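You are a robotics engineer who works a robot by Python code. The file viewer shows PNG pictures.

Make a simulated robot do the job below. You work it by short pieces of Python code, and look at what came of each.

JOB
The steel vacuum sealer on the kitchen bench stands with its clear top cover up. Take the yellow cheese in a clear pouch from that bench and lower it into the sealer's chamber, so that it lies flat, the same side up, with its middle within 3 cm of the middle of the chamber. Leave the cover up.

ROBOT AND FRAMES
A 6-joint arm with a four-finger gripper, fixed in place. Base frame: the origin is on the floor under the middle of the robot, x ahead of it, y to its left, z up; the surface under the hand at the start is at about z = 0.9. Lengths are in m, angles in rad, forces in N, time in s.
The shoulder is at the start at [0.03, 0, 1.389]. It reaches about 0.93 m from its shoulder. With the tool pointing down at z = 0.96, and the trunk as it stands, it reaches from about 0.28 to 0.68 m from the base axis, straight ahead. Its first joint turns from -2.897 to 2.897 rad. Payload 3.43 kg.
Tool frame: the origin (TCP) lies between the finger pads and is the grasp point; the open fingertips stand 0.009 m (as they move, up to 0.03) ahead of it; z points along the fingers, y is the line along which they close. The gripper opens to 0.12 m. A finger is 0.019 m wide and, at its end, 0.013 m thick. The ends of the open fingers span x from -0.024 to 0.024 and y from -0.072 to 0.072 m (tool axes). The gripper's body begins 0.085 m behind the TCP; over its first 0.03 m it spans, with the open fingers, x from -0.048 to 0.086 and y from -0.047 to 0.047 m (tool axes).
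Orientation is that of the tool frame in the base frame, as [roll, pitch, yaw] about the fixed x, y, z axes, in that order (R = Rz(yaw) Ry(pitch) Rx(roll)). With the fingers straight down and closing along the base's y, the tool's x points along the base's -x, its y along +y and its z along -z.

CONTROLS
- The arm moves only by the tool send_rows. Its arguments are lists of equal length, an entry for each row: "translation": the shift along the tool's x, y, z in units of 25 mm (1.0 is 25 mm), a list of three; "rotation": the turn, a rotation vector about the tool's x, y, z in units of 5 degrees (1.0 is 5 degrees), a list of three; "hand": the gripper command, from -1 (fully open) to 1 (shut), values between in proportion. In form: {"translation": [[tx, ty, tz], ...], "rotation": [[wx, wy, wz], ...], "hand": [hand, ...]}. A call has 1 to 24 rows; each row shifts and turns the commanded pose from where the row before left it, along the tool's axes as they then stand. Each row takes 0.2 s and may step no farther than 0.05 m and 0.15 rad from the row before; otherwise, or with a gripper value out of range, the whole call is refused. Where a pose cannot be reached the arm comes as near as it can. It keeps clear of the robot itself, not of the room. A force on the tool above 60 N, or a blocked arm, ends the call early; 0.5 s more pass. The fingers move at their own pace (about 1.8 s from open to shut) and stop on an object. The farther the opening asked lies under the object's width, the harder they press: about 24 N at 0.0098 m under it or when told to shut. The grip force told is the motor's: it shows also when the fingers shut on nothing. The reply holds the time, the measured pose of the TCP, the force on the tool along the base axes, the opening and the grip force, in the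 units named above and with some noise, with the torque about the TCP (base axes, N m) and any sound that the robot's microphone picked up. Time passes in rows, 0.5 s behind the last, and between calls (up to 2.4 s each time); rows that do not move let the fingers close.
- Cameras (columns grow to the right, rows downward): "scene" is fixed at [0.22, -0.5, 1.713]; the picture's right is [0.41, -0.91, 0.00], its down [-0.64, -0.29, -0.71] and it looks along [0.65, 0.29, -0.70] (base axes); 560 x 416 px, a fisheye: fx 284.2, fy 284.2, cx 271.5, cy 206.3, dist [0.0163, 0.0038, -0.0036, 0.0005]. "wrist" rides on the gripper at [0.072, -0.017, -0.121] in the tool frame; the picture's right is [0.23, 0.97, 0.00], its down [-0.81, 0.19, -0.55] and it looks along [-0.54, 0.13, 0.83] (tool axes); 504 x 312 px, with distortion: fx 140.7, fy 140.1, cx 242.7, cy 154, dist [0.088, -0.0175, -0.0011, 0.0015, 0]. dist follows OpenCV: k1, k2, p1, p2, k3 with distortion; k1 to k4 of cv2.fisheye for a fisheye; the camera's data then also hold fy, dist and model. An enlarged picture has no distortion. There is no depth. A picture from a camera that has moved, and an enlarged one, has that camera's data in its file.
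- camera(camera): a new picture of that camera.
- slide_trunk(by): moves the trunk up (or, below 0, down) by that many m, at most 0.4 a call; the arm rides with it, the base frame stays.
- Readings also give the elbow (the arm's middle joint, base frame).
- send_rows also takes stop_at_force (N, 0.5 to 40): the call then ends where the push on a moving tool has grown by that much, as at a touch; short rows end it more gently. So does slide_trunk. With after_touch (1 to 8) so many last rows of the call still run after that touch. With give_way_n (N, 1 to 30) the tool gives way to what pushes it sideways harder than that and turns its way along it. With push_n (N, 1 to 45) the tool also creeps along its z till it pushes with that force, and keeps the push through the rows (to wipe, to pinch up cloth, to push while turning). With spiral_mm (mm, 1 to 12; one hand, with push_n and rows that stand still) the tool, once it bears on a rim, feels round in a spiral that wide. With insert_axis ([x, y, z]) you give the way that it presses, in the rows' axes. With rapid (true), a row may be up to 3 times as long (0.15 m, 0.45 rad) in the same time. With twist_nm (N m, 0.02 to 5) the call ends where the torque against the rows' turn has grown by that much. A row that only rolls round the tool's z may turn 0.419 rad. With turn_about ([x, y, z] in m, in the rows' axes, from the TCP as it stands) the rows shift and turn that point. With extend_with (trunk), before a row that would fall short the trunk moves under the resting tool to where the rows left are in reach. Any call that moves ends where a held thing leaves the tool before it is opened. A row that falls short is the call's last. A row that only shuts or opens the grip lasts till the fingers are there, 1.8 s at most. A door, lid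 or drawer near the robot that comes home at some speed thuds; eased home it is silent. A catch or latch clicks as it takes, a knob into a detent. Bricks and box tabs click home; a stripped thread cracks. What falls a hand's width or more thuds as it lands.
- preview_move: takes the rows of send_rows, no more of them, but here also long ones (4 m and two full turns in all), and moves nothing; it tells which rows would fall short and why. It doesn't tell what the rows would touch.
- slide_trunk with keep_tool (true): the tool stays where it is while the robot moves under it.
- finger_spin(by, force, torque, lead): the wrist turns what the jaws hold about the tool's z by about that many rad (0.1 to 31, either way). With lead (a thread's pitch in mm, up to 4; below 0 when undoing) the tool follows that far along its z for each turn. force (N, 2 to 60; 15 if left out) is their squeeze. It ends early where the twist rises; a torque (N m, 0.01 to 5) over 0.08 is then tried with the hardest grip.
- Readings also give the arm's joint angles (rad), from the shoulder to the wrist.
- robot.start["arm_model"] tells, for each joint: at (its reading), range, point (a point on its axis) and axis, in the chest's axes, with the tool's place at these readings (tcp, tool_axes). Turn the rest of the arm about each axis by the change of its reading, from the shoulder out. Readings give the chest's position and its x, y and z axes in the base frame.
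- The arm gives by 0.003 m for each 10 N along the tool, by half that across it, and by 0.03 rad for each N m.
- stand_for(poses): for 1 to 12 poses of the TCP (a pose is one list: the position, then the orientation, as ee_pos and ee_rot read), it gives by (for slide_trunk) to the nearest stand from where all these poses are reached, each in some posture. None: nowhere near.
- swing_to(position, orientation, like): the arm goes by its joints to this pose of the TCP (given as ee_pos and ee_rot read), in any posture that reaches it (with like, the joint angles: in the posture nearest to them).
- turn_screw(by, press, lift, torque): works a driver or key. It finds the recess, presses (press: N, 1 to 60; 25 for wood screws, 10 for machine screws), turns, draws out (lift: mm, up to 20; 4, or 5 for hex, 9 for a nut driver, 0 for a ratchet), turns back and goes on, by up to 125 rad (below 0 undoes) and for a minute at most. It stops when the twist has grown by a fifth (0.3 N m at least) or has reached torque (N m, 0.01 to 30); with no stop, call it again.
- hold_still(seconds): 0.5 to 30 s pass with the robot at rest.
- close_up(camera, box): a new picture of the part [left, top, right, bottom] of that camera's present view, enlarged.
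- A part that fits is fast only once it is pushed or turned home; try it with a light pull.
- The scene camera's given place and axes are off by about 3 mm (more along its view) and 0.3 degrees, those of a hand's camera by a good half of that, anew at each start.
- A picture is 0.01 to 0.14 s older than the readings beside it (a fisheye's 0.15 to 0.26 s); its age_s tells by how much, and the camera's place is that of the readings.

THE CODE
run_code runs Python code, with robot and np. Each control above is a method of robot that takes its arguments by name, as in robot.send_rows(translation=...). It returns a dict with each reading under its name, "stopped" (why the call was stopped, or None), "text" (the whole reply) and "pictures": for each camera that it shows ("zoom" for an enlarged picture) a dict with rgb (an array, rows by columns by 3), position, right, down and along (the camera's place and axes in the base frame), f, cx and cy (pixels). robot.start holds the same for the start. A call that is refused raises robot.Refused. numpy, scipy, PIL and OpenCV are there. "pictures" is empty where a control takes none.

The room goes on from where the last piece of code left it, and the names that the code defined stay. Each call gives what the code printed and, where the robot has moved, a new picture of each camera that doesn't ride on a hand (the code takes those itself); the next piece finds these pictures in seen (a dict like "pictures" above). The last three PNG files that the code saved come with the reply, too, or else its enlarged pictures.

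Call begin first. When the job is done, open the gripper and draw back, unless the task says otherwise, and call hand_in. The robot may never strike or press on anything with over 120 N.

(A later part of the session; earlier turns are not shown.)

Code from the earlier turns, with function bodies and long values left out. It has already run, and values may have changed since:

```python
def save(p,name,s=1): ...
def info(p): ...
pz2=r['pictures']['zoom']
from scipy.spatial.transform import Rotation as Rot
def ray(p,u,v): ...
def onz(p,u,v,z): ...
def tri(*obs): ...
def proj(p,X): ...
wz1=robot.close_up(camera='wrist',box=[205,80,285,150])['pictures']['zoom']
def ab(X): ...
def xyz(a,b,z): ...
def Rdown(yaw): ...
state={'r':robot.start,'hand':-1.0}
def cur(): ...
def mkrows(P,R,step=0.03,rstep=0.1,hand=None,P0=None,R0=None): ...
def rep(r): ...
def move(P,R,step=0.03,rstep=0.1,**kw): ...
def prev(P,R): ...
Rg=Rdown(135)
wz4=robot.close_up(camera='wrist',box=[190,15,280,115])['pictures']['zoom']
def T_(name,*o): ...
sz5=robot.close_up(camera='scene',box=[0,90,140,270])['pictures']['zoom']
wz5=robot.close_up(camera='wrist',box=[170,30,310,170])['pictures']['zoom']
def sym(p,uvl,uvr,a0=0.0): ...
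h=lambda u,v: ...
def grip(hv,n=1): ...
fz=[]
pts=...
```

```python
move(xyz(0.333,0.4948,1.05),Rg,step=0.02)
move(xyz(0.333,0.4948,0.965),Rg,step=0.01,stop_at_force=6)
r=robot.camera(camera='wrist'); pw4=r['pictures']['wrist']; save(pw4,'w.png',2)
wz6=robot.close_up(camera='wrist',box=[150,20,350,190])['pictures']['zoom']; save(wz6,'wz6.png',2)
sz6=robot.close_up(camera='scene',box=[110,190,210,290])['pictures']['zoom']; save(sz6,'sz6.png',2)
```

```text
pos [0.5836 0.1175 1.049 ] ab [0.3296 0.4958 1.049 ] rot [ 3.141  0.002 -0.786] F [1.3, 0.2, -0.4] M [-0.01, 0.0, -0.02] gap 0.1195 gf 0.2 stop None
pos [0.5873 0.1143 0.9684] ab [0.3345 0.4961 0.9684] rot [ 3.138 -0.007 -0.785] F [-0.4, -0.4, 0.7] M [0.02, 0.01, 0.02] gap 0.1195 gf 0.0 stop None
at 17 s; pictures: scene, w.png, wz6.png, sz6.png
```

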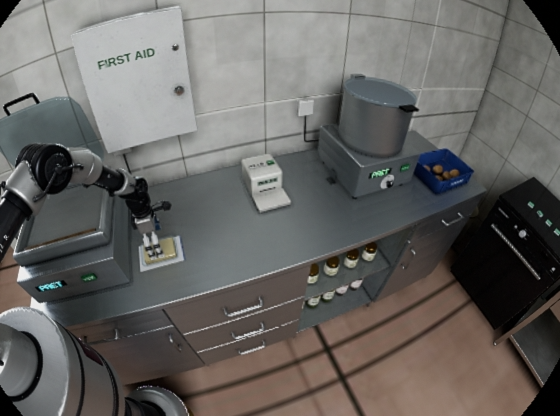

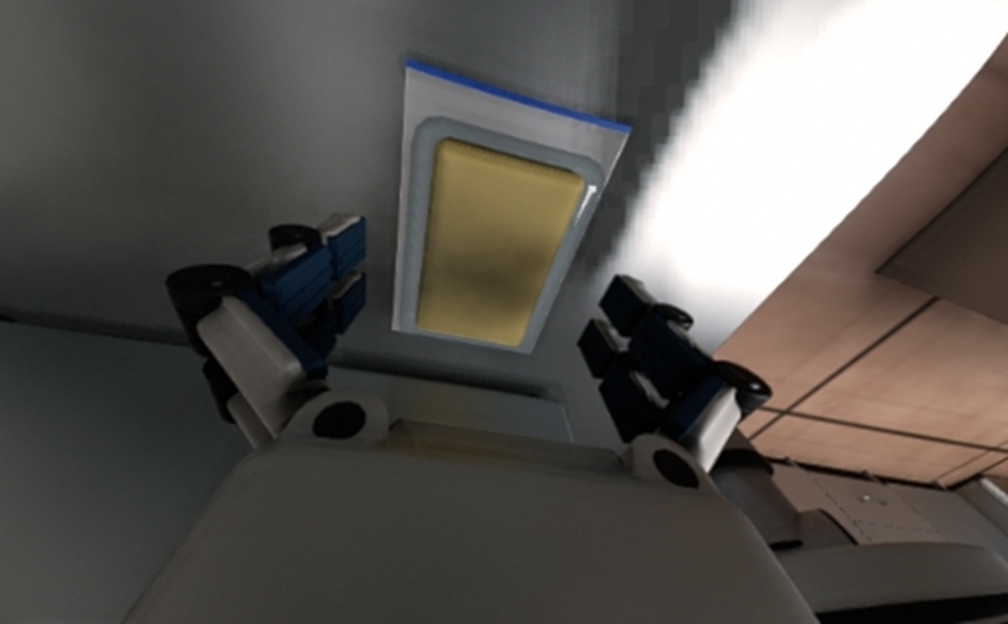

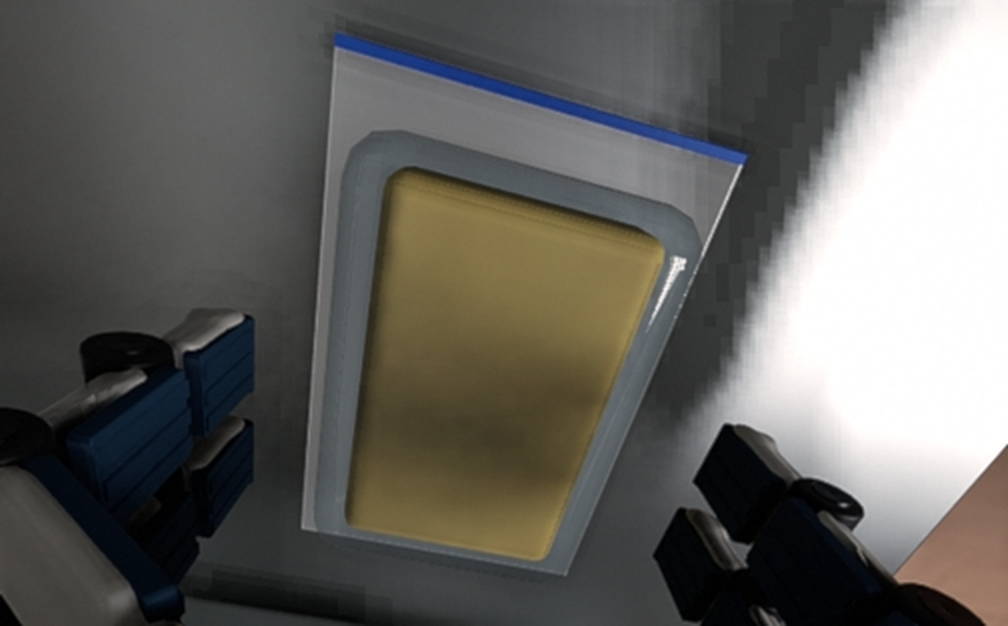

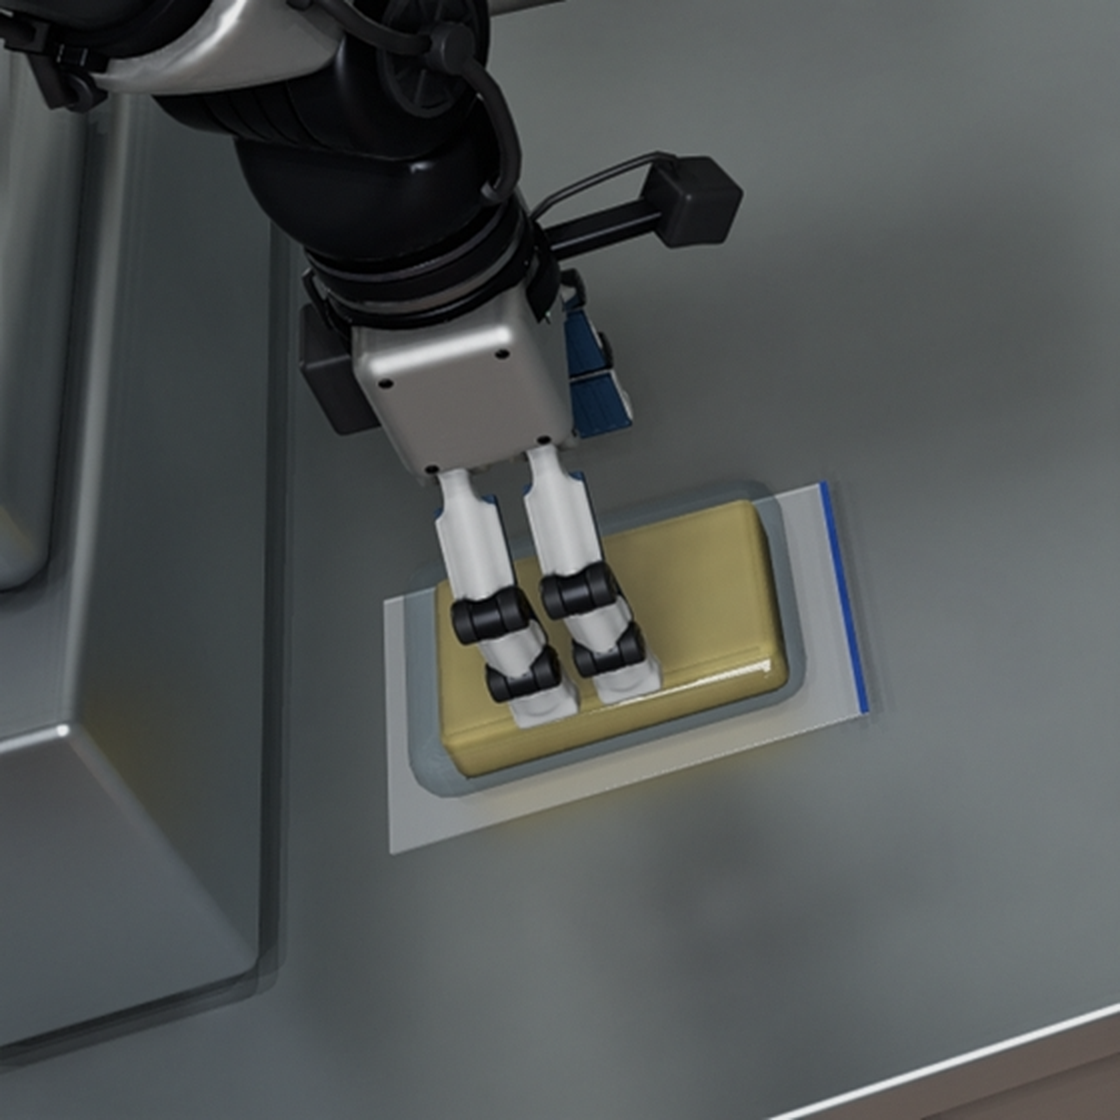

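```python
print(state['r']['text'])
for b,c,d,e_ in [((353,177),(322,492),(369,471),(301,529)),((290,59),(551,548),(573,513),(567,576)),((129,163),(640,154),(673,200),(748,156)),((203,261),(362,69),(411,126),(335,33))]:
    T_('  wrist only',(wz1,*b),(wz4,*h(*c)),(wz5,*h(*d)),(wz6,*h(*e_))); print('     on .902',ab(onz(wz6,*h(*e_),0.902)))
for z in (0.925,0.93):
    print(z,[ab(onz(wz6,*h(*c),z)) for c in [(345,528),(547,562),(667,245),(388,170)]])
r=robot.hold_still(seconds=0.5);rep(r)
```

```text
clock: 16.8
ee_pos: [0.5873, 0.1143, 0.9684]
ee_rot: [3.138, -0.007, -0.785]
ft_force: [-0.4, -0.4, 0.7]
moment: [0.02, 0.01, 0.02]
finger_gap: 0.1195
gripper_force: 0.0
joint angles: [-0.206, 1.265, 0.0, 1.257, -0.012, 0.62, -2.14]
elbow: [0.3751, 0.0695, 1.4612]
joints allow a turn about the tool's z of: [5.061, -0.873]
trunk travel left (down, up): [-0.3, 0.14]
chest position: [0.0006, -0.0006, 1.3885]
chest axes: [[1.0, 0.0, -0.0001], [0.0, 1.0, 0.0], [0.0001, 0.0, 1.0]]
  wrist only [0.2485 0.5549 0.9034] [0.001, 0.0015, 0.0005, 0.0009]
     on .902 [0.2477 0.5561 0.902 ]
  wrist only [0.2481 0.4345 0.9028] [0.0012, 0.001, 0.0011, 0.0009]
     on .902 [0.2477 0.4351 0.902 ]
  wrist only [0.4175 0.4352 0.9029] [0.0008, 0.0013, 0.0004, 0.0005]
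     on .902 [0.4177 0.4354 0.902 ]
  wrist only [0.4177 0.556  0.8995] [0.0015, 0.0015, 0.0007, 0.0008]
     on .902 [0.418  0.5561 0.902 ]
0.925 [array([0.2714, 0.5347, 0.925 ]), array([0.2724, 0.455 , 0.925 ]), array([0.3916, 0.4568, 0.925 ]), array([0.3918, 0.5351, 0.925 ])]
0.93 [array([0.2755, 0.5341, 0.93  ]), array([0.2765, 0.4568, 0.93  ]), array([0.3921, 0.4585, 0.93  ]), array([0.3922, 0.5345, 0.93  ])]
pos [0.5871 0.1144 0.9689] ab [0.3342 0.496  0.9689] rot [ 3.14  -0.007 -0.785] F [0.7, 0.6, -0.4] M [0.0, -0.03, 0.02] gap 0.1195 gf 0.0 stop None
at 17 s; pictures: scene
```

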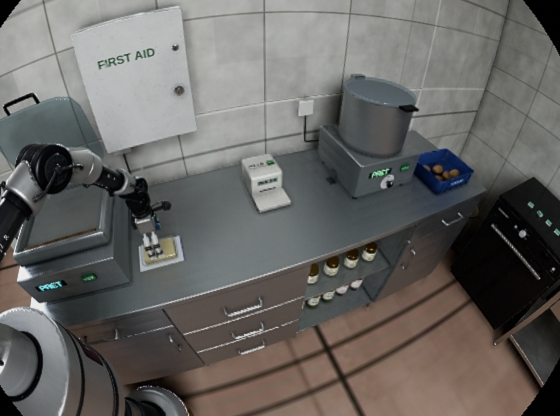

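```python
move(xyz(0.3325,0.4953,0.930),Rg,step=0.005,stop_at_force=5)
r=robot.hold_still(seconds=0.5);rep(r)
sz6=robot.close_up(camera='scene',box=[120,210,200,290])['pictures']['zoom']; save(sz6,'sz6.png',2)
```

```text
pos [0.5859 0.1157 0.927 ] ab [0.3325 0.4961 0.927 ] rot [ 3.14   0.    -0.785] F [0.4, -0.9, -0.6] M [0.01, -0.04, 0.02] gap 0.1195 gf 0.0 stop None
pos [0.5858 0.1158 0.9271] ab [0.3323 0.4961 0.9271] rot [ 3.141  0.    -0.785] F [0.1, -1.4, 0.5] M [0.01, -0.02, -0.02] gap 0.1195 gf 0.0 stop None
at 20 s; pictures: scene, sz6.png
```

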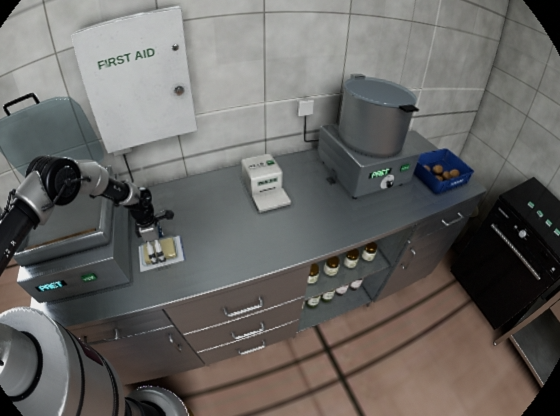

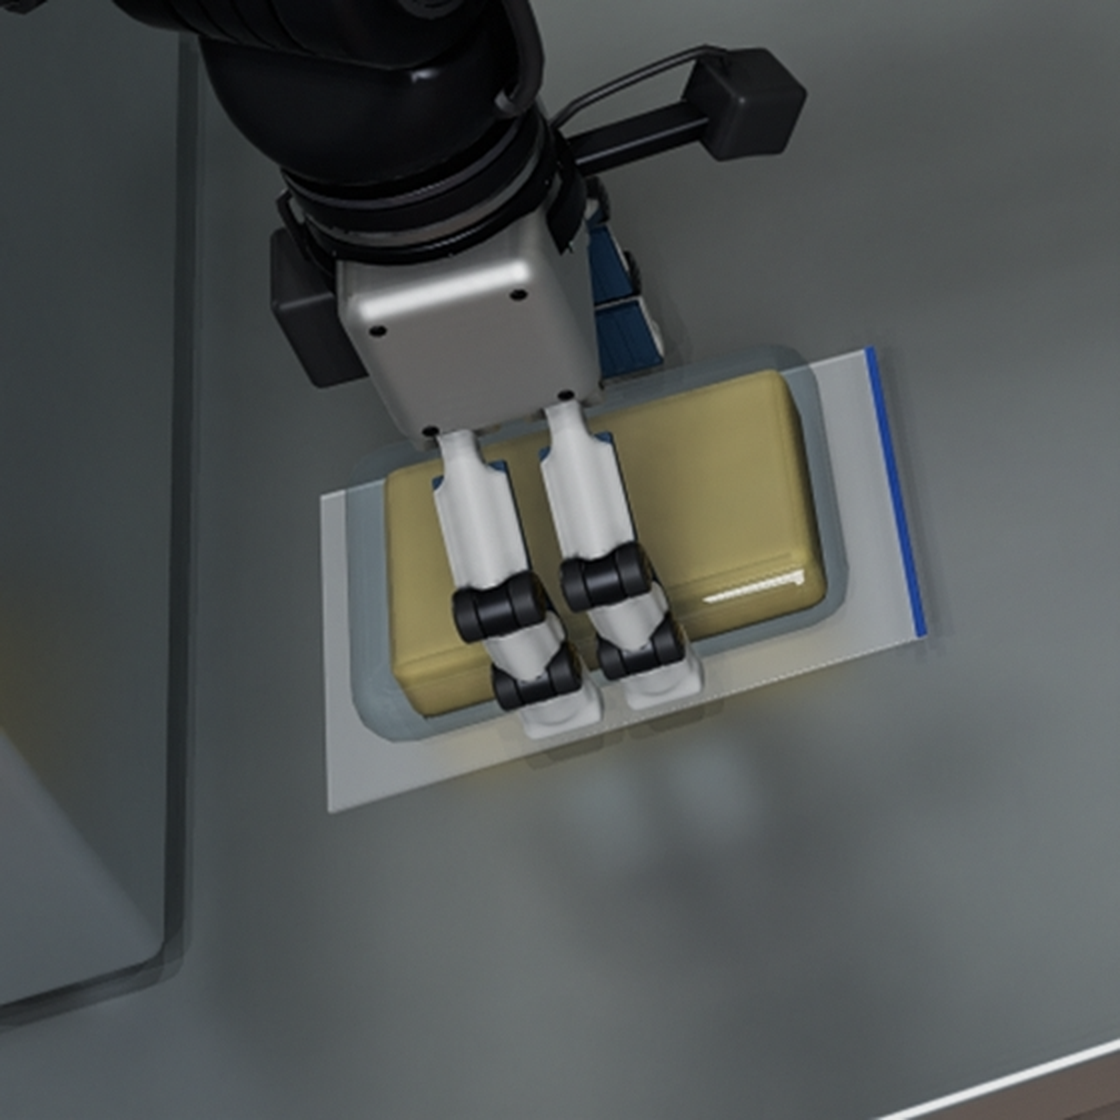

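```python
r=robot.send_rows(translation=[[0,0,-0.08],[0,0,0]],rotation=[[0,0,0]]*2,hand=[-1,-1]);rep(r)
for g in (0.104,0.096,0.088,0.080,0.072):
    r=grip(1-2*g/0.12,3)
    if r['gripper_force']>12 or abs(r['ft_force'][2])>8: break
wz7=robot.close_up(camera='wrist',box=[130,10,370,210])['pictures']['zoom']; save(wz7,'wz7.png',2)
sz6=robot.close_up(camera='scene',box=[120,210,200,290])['pictures']['zoom']; save(sz6,'sz6.png',2)
```

```text
pos [0.5857 0.1143 0.9285] ab [0.3333 0.495  0.9285] rot [ 3.141  0.    -0.785] F [0.7, -0.5, -0.6] M [-0.04, -0.05, -0.04] gap 0.1195 gf 0.0 stop None
pos [0.5852 0.114  0.9296] ab [0.3332 0.4944 0.9296] rot [ 3.141  0.    -0.785] F [0.9, 0.4, -0.1] M [0.04, 0.02, 0.0] gap 0.1036 gf 0.0 stop None
pos [0.5852 0.114  0.9296] ab [0.3332 0.4944 0.9296] rot [ 3.141  0.    -0.785] F [-0.9, -0.3, 0.7] M [0.0, 0.01, -0.03] gap 0.0956 gf 0.0 stop None
pos [0.5852 0.114  0.9296] ab [0.3332 0.4944 0.9296] rot [ 3.141  0.    -0.785] F [0.2, -0.2, 0.0] M [0.01, 0.03, 0.02] gap 0.0877 gf 0.1 stop None
pos [0.5852 0.114  0.9296] ab [0.3332 0.4944 0.9296] rot [ 3.141  0.    -0.785] F [0.3, -0.2, -0.3] M [0.03, 0.01, 0.0] gap 0.0802 gf 1.4 stop None
pos [0.5858 0.113  0.93  ] ab [0.3343 0.4941 0.93  ] rot [ 3.141  0.    -0.785] F [-1.2, 1.0, 2.5] M [0.1, -0.05, 0.02] gap 0.0744 gf 5.4 stop None
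at 26 s; pictures: scene, wz7.png, sz6.png
```

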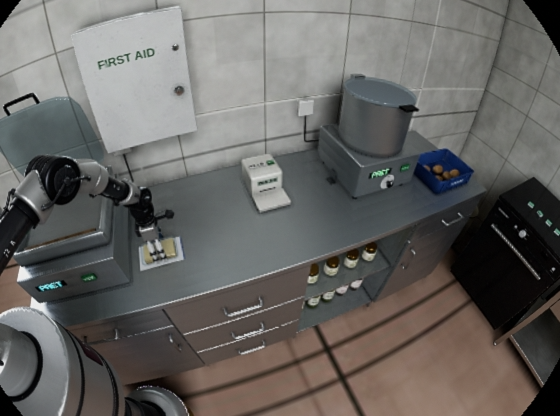

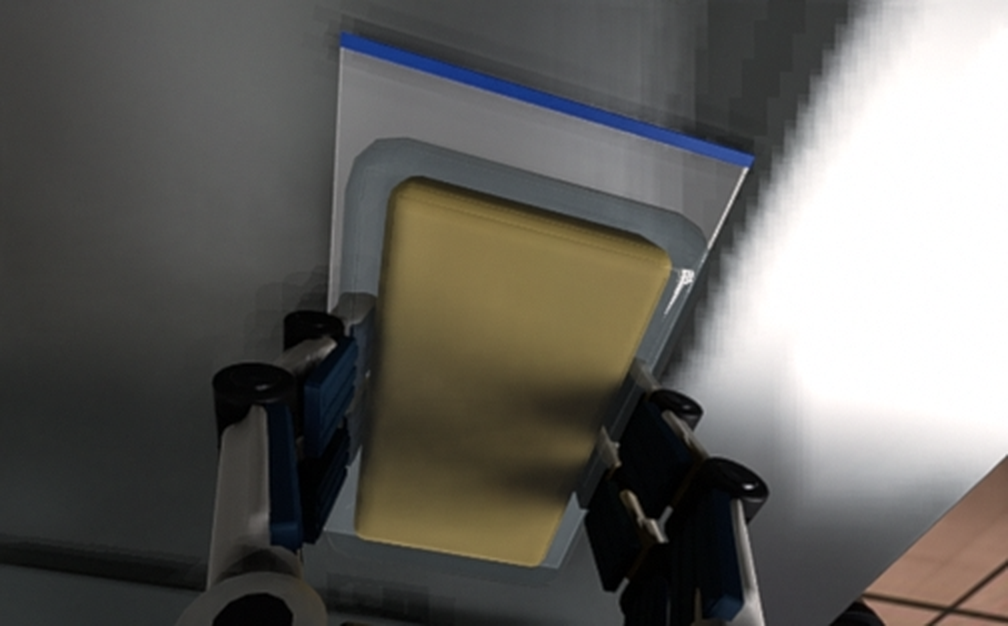

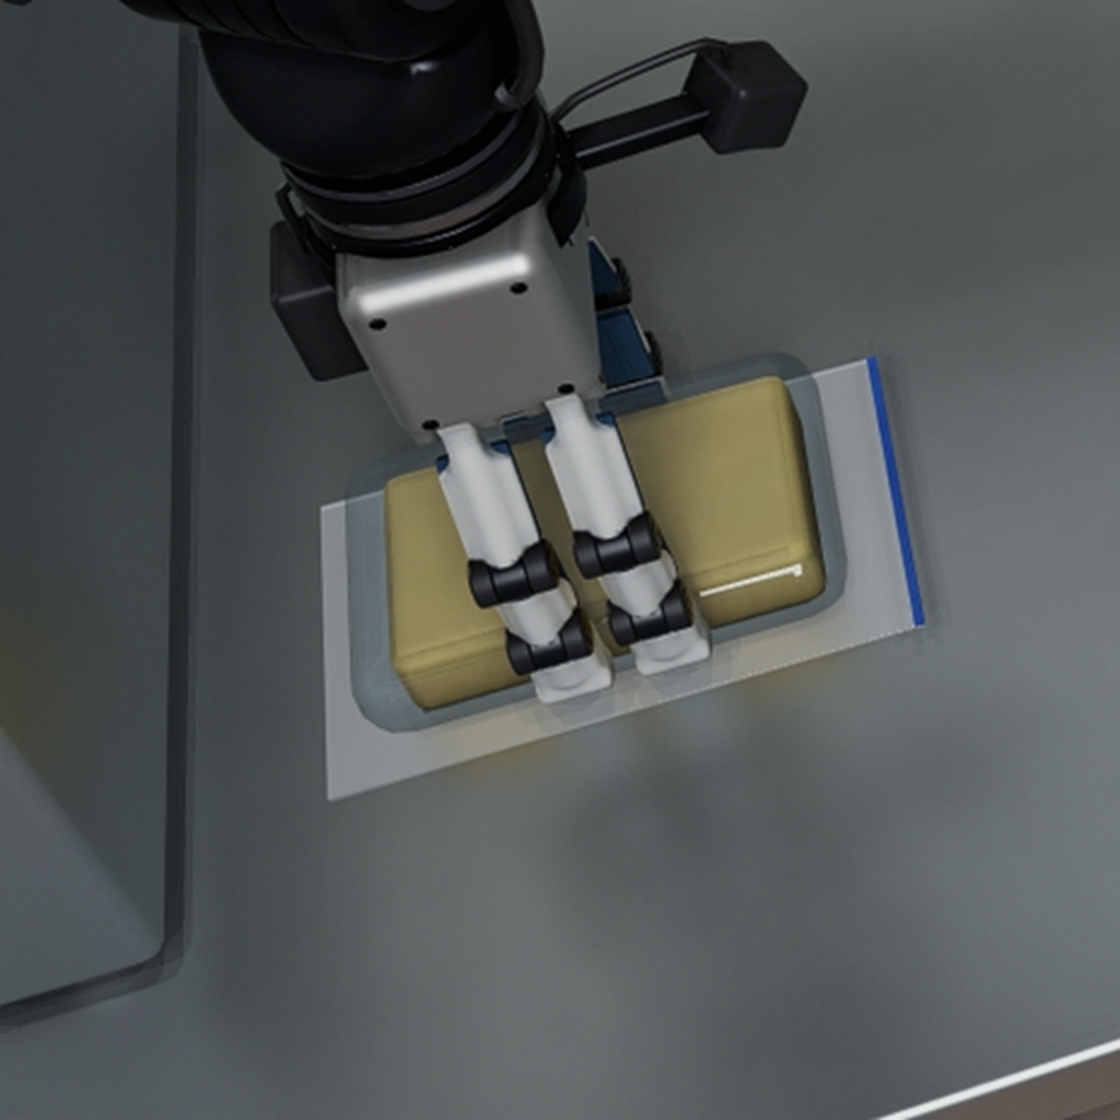

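```python
r=grip(1-2*0.0685/0.12,3)
r=robot.send_rows(translation=[[0,0,-0.16]]*5+[[0,0,0]]*3,rotation=[[0,0,0]]*8,hand=[state['hand']]*8);rep(r)
r=robot.hold_still(seconds=1.5);rep(r)
wz8=robot.close_up(camera='wrist',box=[130,10,370,210])['pictures']['zoom']; save(wz8,'wz8.png',2)
sz6=robot.close_up(camera='scene',box=[120,210,200,290])['pictures']['zoom']; save(sz6,'sz6.png',2)
```

```text
pos [0.5858 0.113  0.9301] ab [0.3343 0.4941 0.9301] rot [ 3.141  0.    -0.785] F [0.5, 0.3, 2.0] M [-0.1, 0.18, -0.07] gap 0.0721 gf 9.0 stop None
pos [0.5845 0.1133 0.9496] ab [0.3332 0.4934 0.9496] rot [ 3.141  0.    -0.785] F [0.4, 0.1, -3.3] M [-0.03, 0.0, 0.01] gap 0.0716 gf 8.2 stop None
pos [0.5844 0.1133 0.9494] ab [0.3331 0.4933 0.9494] rot [ 3.141  0.    -0.785] F [0.3, 0.1, -3.3] M [0.0, -0.01, 0.01] gap 0.0716 gf 7.9 stop None
at 30 s; pictures: scene, wz8.png, sz6.png
```

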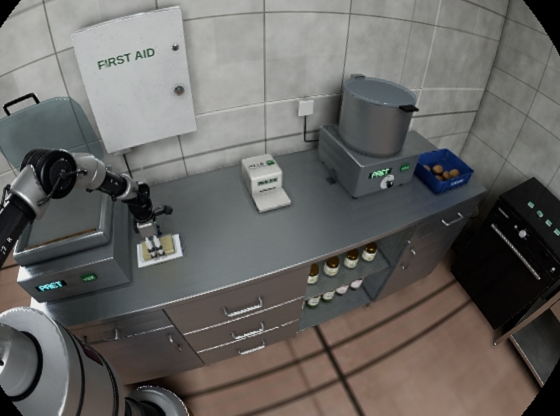

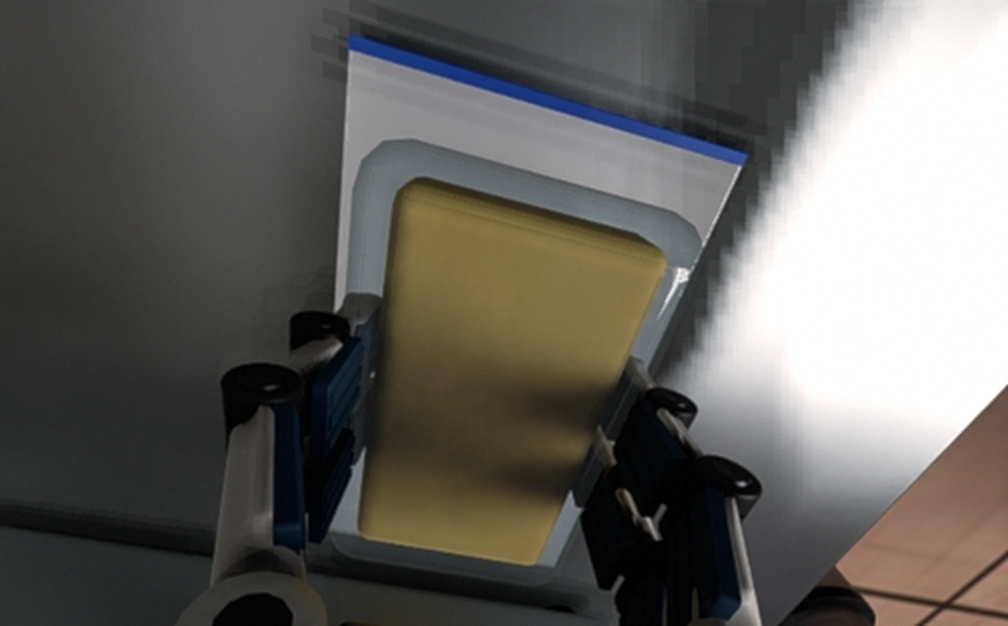

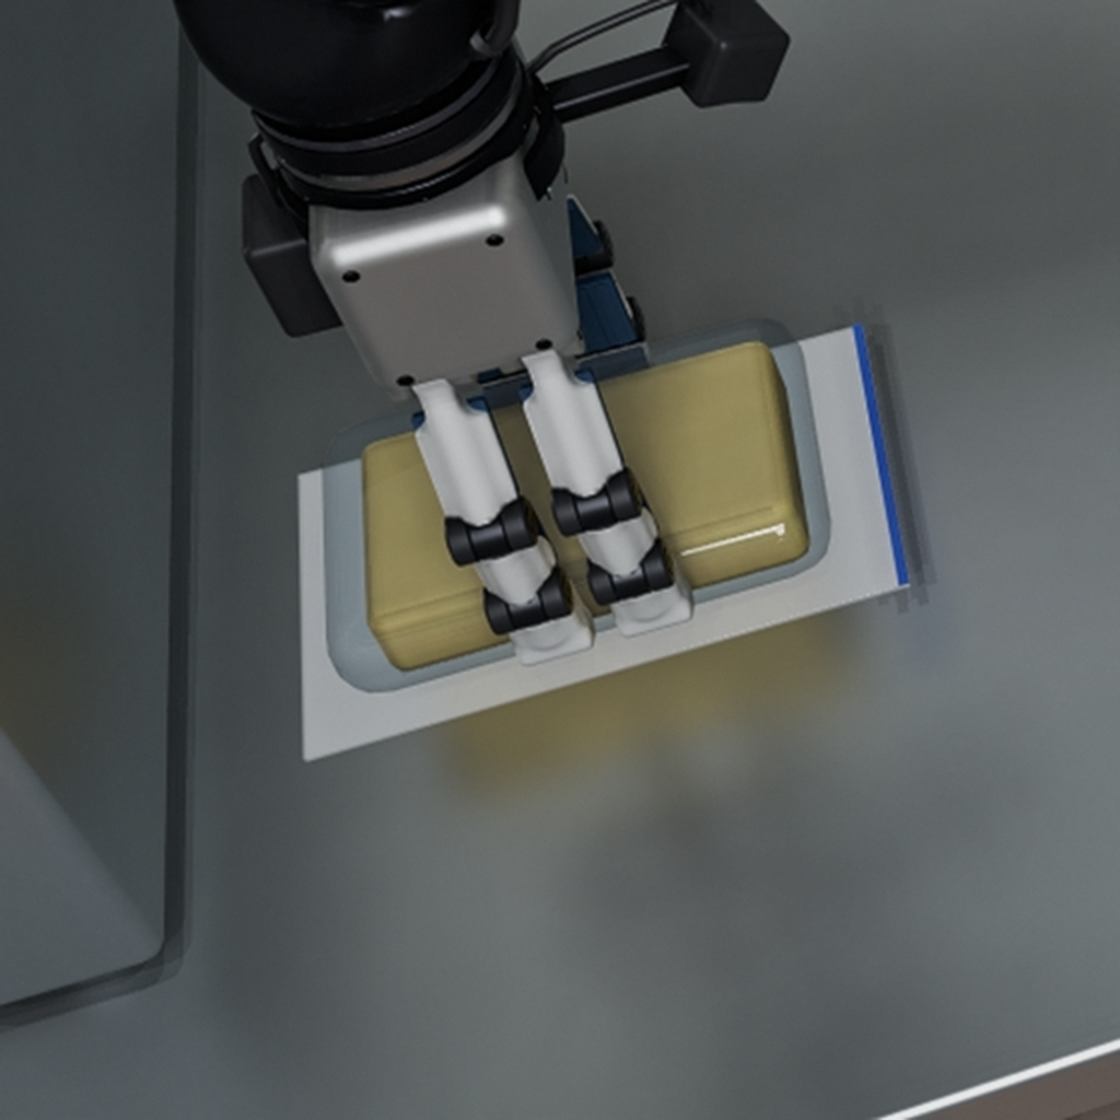

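```python
move(xyz(0.333,0.495,1.18),Rg,step=0.012)
r=robot.hold_still(seconds=0.5);rep(r)
wz9=robot.close_up(camera='wrist',box=[130,10,370,210])['pictures']['zoom']; save(wz9,'wz9.png',2)
r=robot.camera(camera='wrist'); pw5=r['pictures']['wrist']; save(pw5,'w.png',2)
T,W,H=mkrows(xyz(0,0.58,1.18),Rg,0.03); T2,W2,H2=mkrows(xyz(0,0.655,1.08),Rg,0.03,P0=xyz(0,0.58,1.18),R0=Rg)
print(robot.preview_move(translation=T+T2,rotation=W+W2,hand=H+H2)['text'])
```

```text
pos [0.586  0.1127 1.0484] ab [0.3347 0.4941 1.0484] rot [ 3.141  0.    -0.785] F [0.3, -0.2, -0.4] M [-0.02, 0.06, -0.03] gap 0.0685 gf 0.0 stop stopped in row 10: the held thing left the tool; the commanded pose is now the measured one
clock: 32.1
ee_pos: [0.586, 0.1127, 1.0484]
ee_rot: [3.141, 0.0, -0.785]
ft_force: [0.3, -0.2, -0.4]
moment: [-0.02, 0.06, -0.03]
finger_gap: 0.0685
gripper_force: 0.0
joint angles: [-0.201, 1.079, 0.0, 1.365, 0.003, 0.698, -2.159]
elbow: [0.3548, 0.0654, 1.5237]
joints allow a turn about the tool's z of: [5.061, -0.873]
trunk travel left (down, up): [-0.3, 0.14]
chest position: [0.0008, -0.0008, 1.3879]
chest axes: [[1.0, 0.0, -0.0008], [0.0, 1.0, -0.0001], [0.0008, 0.0001, 1.0]]
heard: thud
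stopped in row 10: the held thing left the tool; the commanded pose is now the measured one
pos [0.5851 0.1138 1.0483] ab [0.3333 0.4942 1.0483] rot [ 3.141  0.    -0.785] F [-0.2, 0.2, -0.6] M [-0.03, 0.03, -0.02] gap 0.0685 gf 0.2 stop None
every row is in reach
at 33 s; pictures: scene, wz9.png, w.png
```

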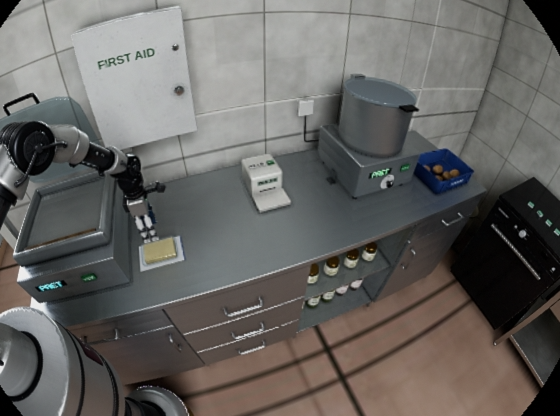

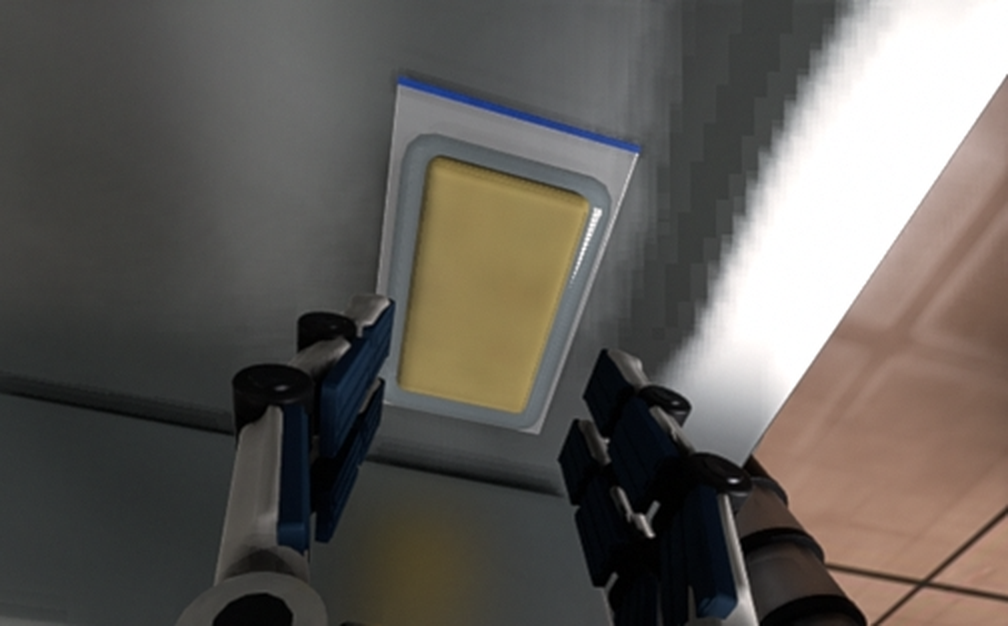

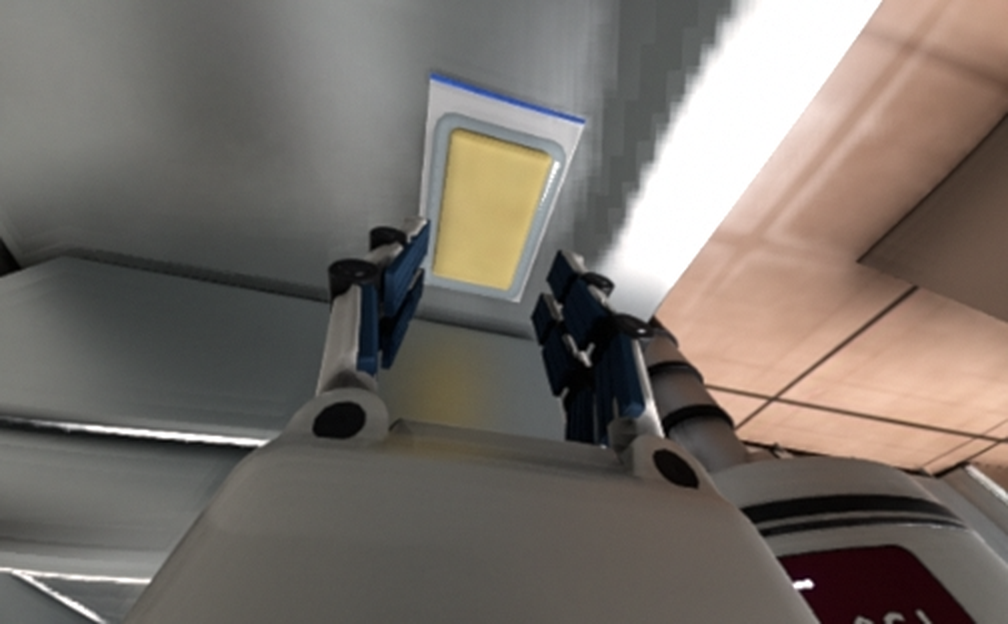

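```python
grip(-1,3)
wz10=robot.close_up(camera='wrist',box=[170,20,330,170])['pictures']['zoom']; save(wz10,'wz10.png',2)
sz7=robot.close_up(camera='scene',box=[120,215,200,285])['pictures']['zoom']; save(sz7,'sz7.png')
for c in [(640,147),(399,76),(541,434)]: print(ab(onz(wz9,*h(*c),0.902)))
print([ab(onz(wz9,*h(*c),0.925)) for c in [(398,388),(522,415),(591,199),(431,156)]])
```

```text
pos [0.5849 0.1138 1.0484] ab [0.3331 0.4941 1.0484] rot [ 3.141  0.    -0.785] F [0.0, -0.1, -0.1] M [-0.03, 0.03, 0.0] gap 0.1198 gf 0.0 stop None
[0.419  0.4364 0.902 ]
[0.419  0.5545 0.902 ]
[0.2487 0.4339 0.902 ]
[array([0.2735, 0.5324, 0.925 ]), array([0.2727, 0.456 , 0.925 ]), array([0.3934, 0.4568, 0.925 ]), array([0.393 , 0.5331, 0.925 ])]
at 34 s; pictures: scene, wz10.png, sz7.png
```

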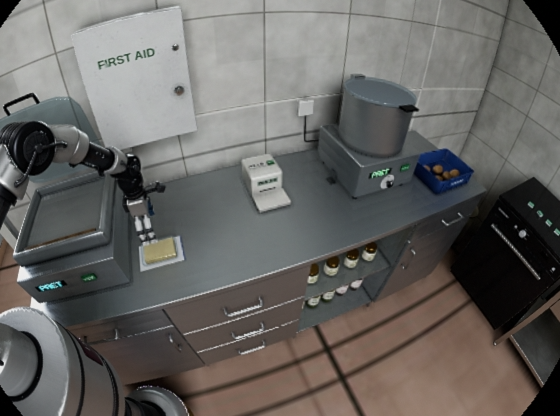

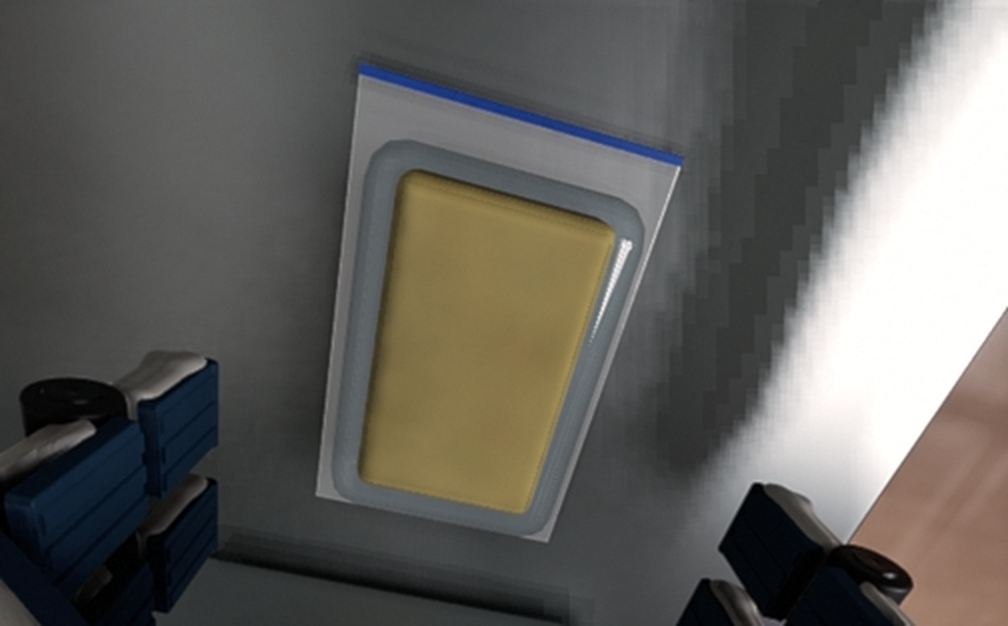

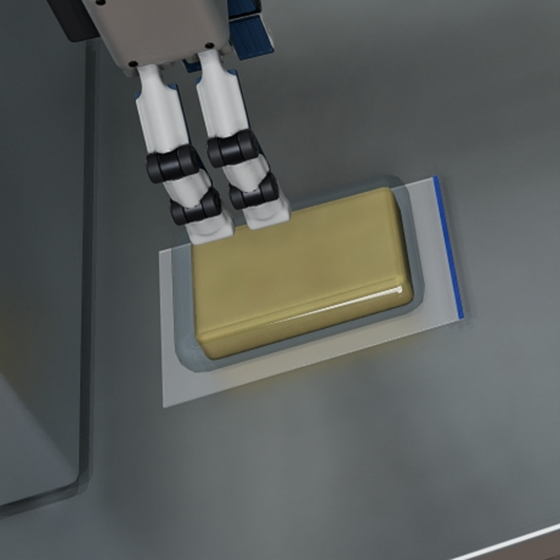

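```python
move(xyz(0.3333,0.495,0.96),Rg,step=0.015)
r=robot.hold_still(seconds=0.5);rep(r)
move(xyz(0.3333,0.495,0.930),Rg,step=0.005,stop_at_force=5)
r=robot.hold_still(seconds=0.5);rep(r)
if abs(r['ee_pos'][2]-0.930)>0.001:
    move(xyz(0.3333,0.495,0.930),Rg,step=0.005); r=robot.hold_still(seconds=0.5);rep(r)
for g in (0.085,0.072,0.064,0.059):
    r=grip(1-2*g/0.12,3)
    if abs(r['ft_force'][2])>12: break
r=robot.hold_still(seconds=1.5);rep(r)
wz7=robot.close_up(camera='wrist',box=[130,10,370,210])['pictures']['zoom']; save(wz7,'wz7.png',2)
```

```text
pos [0.5853 0.1132 0.9604] ab [0.3338 0.4939 0.9604] rot [ 3.141  0.    -0.785] F [0.8, 0.0, 0.4] M [-0.02, 0.01, -0.01] gap 0.1198 gf 0.1 stop None
pos [0.5853 0.1132 0.9604] ab [0.3338 0.4939 0.9604] rot [ 3.141  0.    -0.785] F [0.7, -0.2, -0.2] M [-0.01, 0.0, 0.0] gap 0.1198 gf 0.0 stop None
pos [0.5864 0.1164 0.9289] ab [0.3323 0.497  0.9289] rot [ 3.141  0.    -0.785] F [-0.6, -0.7, -0.2] M [0.0, -0.01, 0.0] gap 0.1198 gf 0.1 stop None
pos [0.5863 0.1163 0.9291] ab [0.3323 0.4968 0.9291] rot [ 3.141  0.    -0.785] F [1.0, -0.3, 0.4] M [0.03, -0.01, 0.01] gap 0.1198 gf 0.1 stop None
pos [0.5863 0.1163 0.9291] ab [0.3323 0.4968 0.9291] rot [ 3.141  0.    -0.785] F [0.7, 0.2, -0.3] M [-0.03, 0.0, 0.0] gap 0.0848 gf 0.0 stop None
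pos [0.5864 0.1159 0.9308] ab [0.3327 0.4966 0.9308] rot [ 3.141  0.    -0.785] F [-0.5, 0.2, 3.2] M [0.1, -0.03, 0.03] gap 0.0739 gf 5.4 stop None
pos [0.5864 0.1159 0.9309] ab [0.3327 0.4966 0.9309] rot [ 3.141  0.    -0.785] F [-0.8, 0.8, 2.8] M [0.16, -0.25, 0.02] gap 0.0703 gf 14.2 stop None
pos [0.5863 0.1157 0.9311] ab [0.3328 0.4964 0.9311] rot [ 3.141  0.    -0.785] F [-0.1, 0.1, 1.5] M [0.02, -0.1, 0.11] gap 0.0689 gf 20.6 stop None
pos [0.5862 0.1157 0.931 ] ab [0.3327 0.4963 0.931 ] rot [ 3.141  0.    -0.785] F [0.6, -0.2, 3.3] M [-0.23, 0.16, -0.1] gap 0.0689 gf 20.5 stop None
at 45 s; pictures: scene, wz7.png
```

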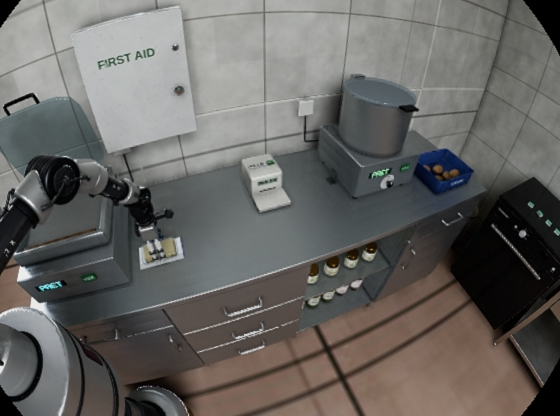

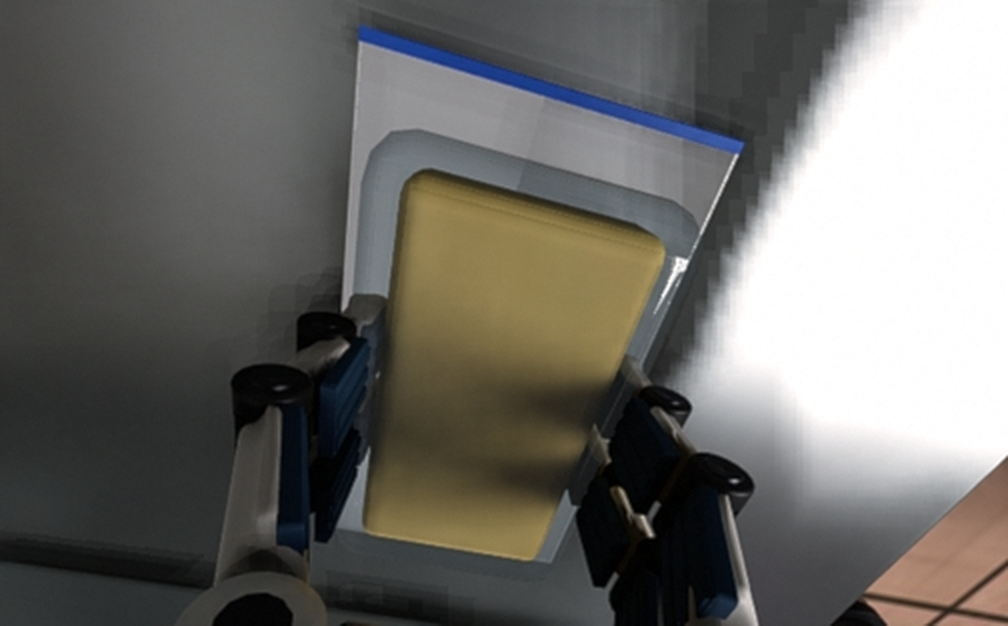

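```python
def rows(T,**kw):
    r=robot.send_rows(translation=T,rotation=[[0,0,0]]*len(T),hand=[state['hand']]*len(T),**kw);rep(r)
    if r['stopped'] or 'heard' in r['text']: print(r['text'])
    return r
def cheese_sig(name=None):
    p=robot.close_up(camera='wrist',box=[130,10,370,210])['pictures']['zoom']
    if name: save(p,name,2)
    im=p['rgb'].astype(int)
    m=(im[...,0]-im[...,2]>25)&(im[...,1]-im[...,2]>20)&(im[...,0]-im[...,1]<30); m[:,360:]=False; m[290:]=False
    bl=(im[...,2]-im[...,0]>50); bl[120:]=False
    ys,xs=np.nonzero(m); yb,xb=np.nonzero(bl)
    print('  yellow',m.sum(),xs.mean().round(1),ys.mean().round(1),'blue',bl.sum(),xb.mean().round(1),yb.mean().round(1),xb.min(),xb.max())
    return p
cheese_sig()
rows([[0,0,-0.15]]*4+[[0,0,0]]*3); cheese_sig()
r=robot.hold_still(seconds=4);rep(r); cheese_sig()
rows(([[0,0,-0.48]]+[[0,0,0]]+[[0,0,0.48]]+[[0,0,0]])*3+[[0,0,0]]*2); cheese_sig()
r=robot.hold_still(seconds=3);rep(r); cheese_sig('wz8.png')
sz6=robot.close_up(camera='scene',box=[120,210,200,290])['pictures']['zoom']; save(sz6,'sz6.png',2)
```

```text
yellow 15417 250.3 171.6 blue 1467 273.1 44.3 179 371
pos [0.5861 0.1146 0.9445] ab [0.3334 0.4955 0.9445] rot [ 3.141  0.    -0.785] F [0.1, -0.2, -2.7] M [-0.01, 0.02, 0.0] gap 0.0684 gf 19.8 stop None
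  yellow 14264 251.5 168.7 blue 1430 272.5 43.9 180 371
pos [0.5864 0.1147 0.9445] ab [0.3335 0.4958 0.9445] rot [ 3.141  0.    -0.785] F [0.0, -0.4, -3.2] M [0.01, -0.01, -0.03] gap 0.0684 gf 20.3 stop None
  yellow 15468 250.4 171.5 blue 1480 272.6 44.0 180 371
pos [0.5864 0.114  0.9443] ab [0.334  0.4953 0.9443] rot [-3.136  0.002 -0.786] F [0.1, 0.2, -2.3] M [0.0, 0.02, 0.0] gap 0.0684 gf 20.4 stop None
  yellow 16034 249.7 172.9 blue 1518 272.9 44.1 179 371
pos [0.5864 0.114  0.9444] ab [0.334  0.4953 0.9444] rot [-3.136  0.002 -0.786] F [-0.2, 0.1, -3.1] M [0.01, 0.06, -0.01] gap 0.0684 gf 20.1 stop None
  yellow 15966 249.8 172.8 blue 1507 272.7 44.0 179 371
at 56 s; pictures: scene, wz8.png, sz6.png
```

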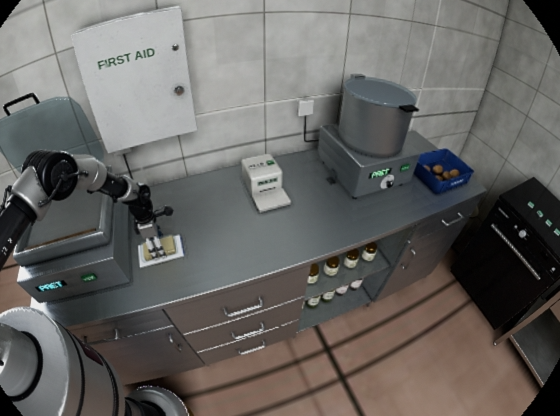

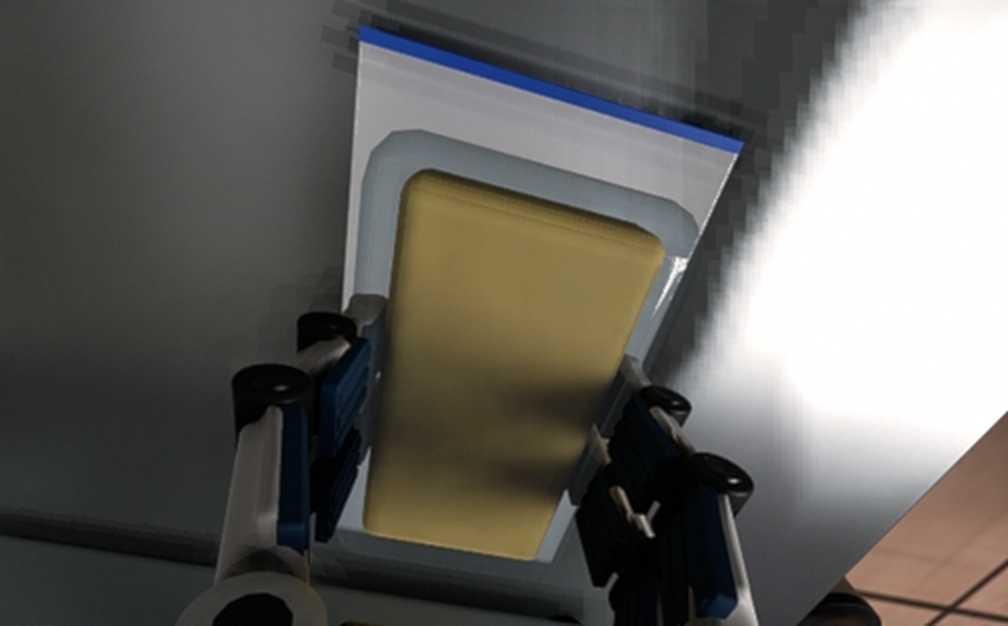

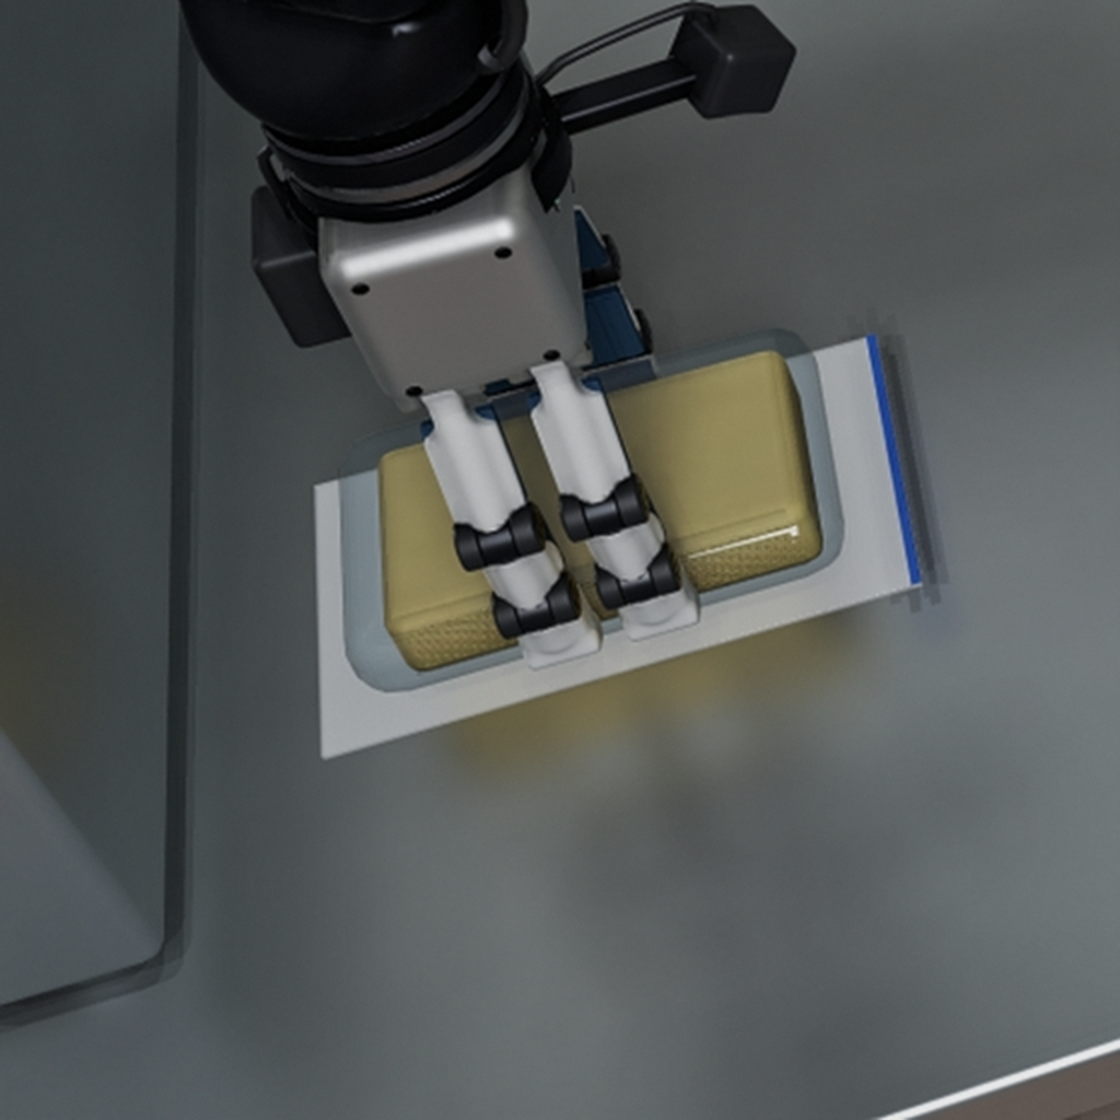

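```python
def smooth(P,R,vmax=0.008,**kw):
    P0,R0=cur(); P=np.array(P,float); L=np.linalg.norm(P-P0)
    n=int(min(24,max(4,np.ceil(L/vmax)+3)))
    w=np.minimum(1,np.minimum(np.arange(1,n+1),np.arange(n,0,-1))/4.); w/=w.sum()
    rv=(R0.inv()*R).as_rotvec();T=[];W=[];Rk=R0
    for x in w:
        T.append((Rk.inv().apply((P-P0)*x)/0.025).tolist());W.append((rv*x/np.radians(5)).tolist());Rk=Rk*Rot.from_rotvec(rv*x)
    r=robot.send_rows(translation=T,rotation=W,hand=[state['hand']]*n,**kw);rep(r)
    if r['stopped'] or 'heard' in r['text']: print(r['text'])
    return r
for z in (0.99,1.07,1.175):
    r=smooth(xyz(0.333,0.495,z),Rg); cheese_sig()
    if r['stopped'] or r['gripper_force']<15: break
r=robot.camera(camera='wrist'); pw5=r['pictures']['wrist']; save(pw5,'w.png',2)
```

```text
pos [0.585  0.1145 0.9923] ab [0.3327 0.4946 0.9923] rot [ 3.14   0.005 -0.785] F [0.1, -0.5, -2.9] M [0.02, 0.02, -0.03] gap 0.0684 gf 19.4 stop None
  yellow 15488 250.4 171.3 blue 1446 273.2 44.2 180 371
pos [0.585  0.1166 1.0677] ab [0.3312 0.4961 1.0677] rot [ 3.137 -0.004 -0.784] F [0.0, 0.5, -4.2] M [0.02, 0.05, 0.03] gap 0.0684 gf 20.3 stop None
  yellow 17152 248.9 174.8 blue 1483 273.0 44.2 180 371
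pos [0.587  0.1146 1.1773] ab [0.334  0.4961 1.1773] rot [-3.137  0.001 -0.785] F [0.4, 0.1, -3.4] M [-0.02, 0.0, 0.01] gap 0.0684 gf 20.0 stop None
  yellow 18263 248.1 176.6 blue 1546 273.2 44.2 179 371
at 65 s; pictures: scene, w.png
```

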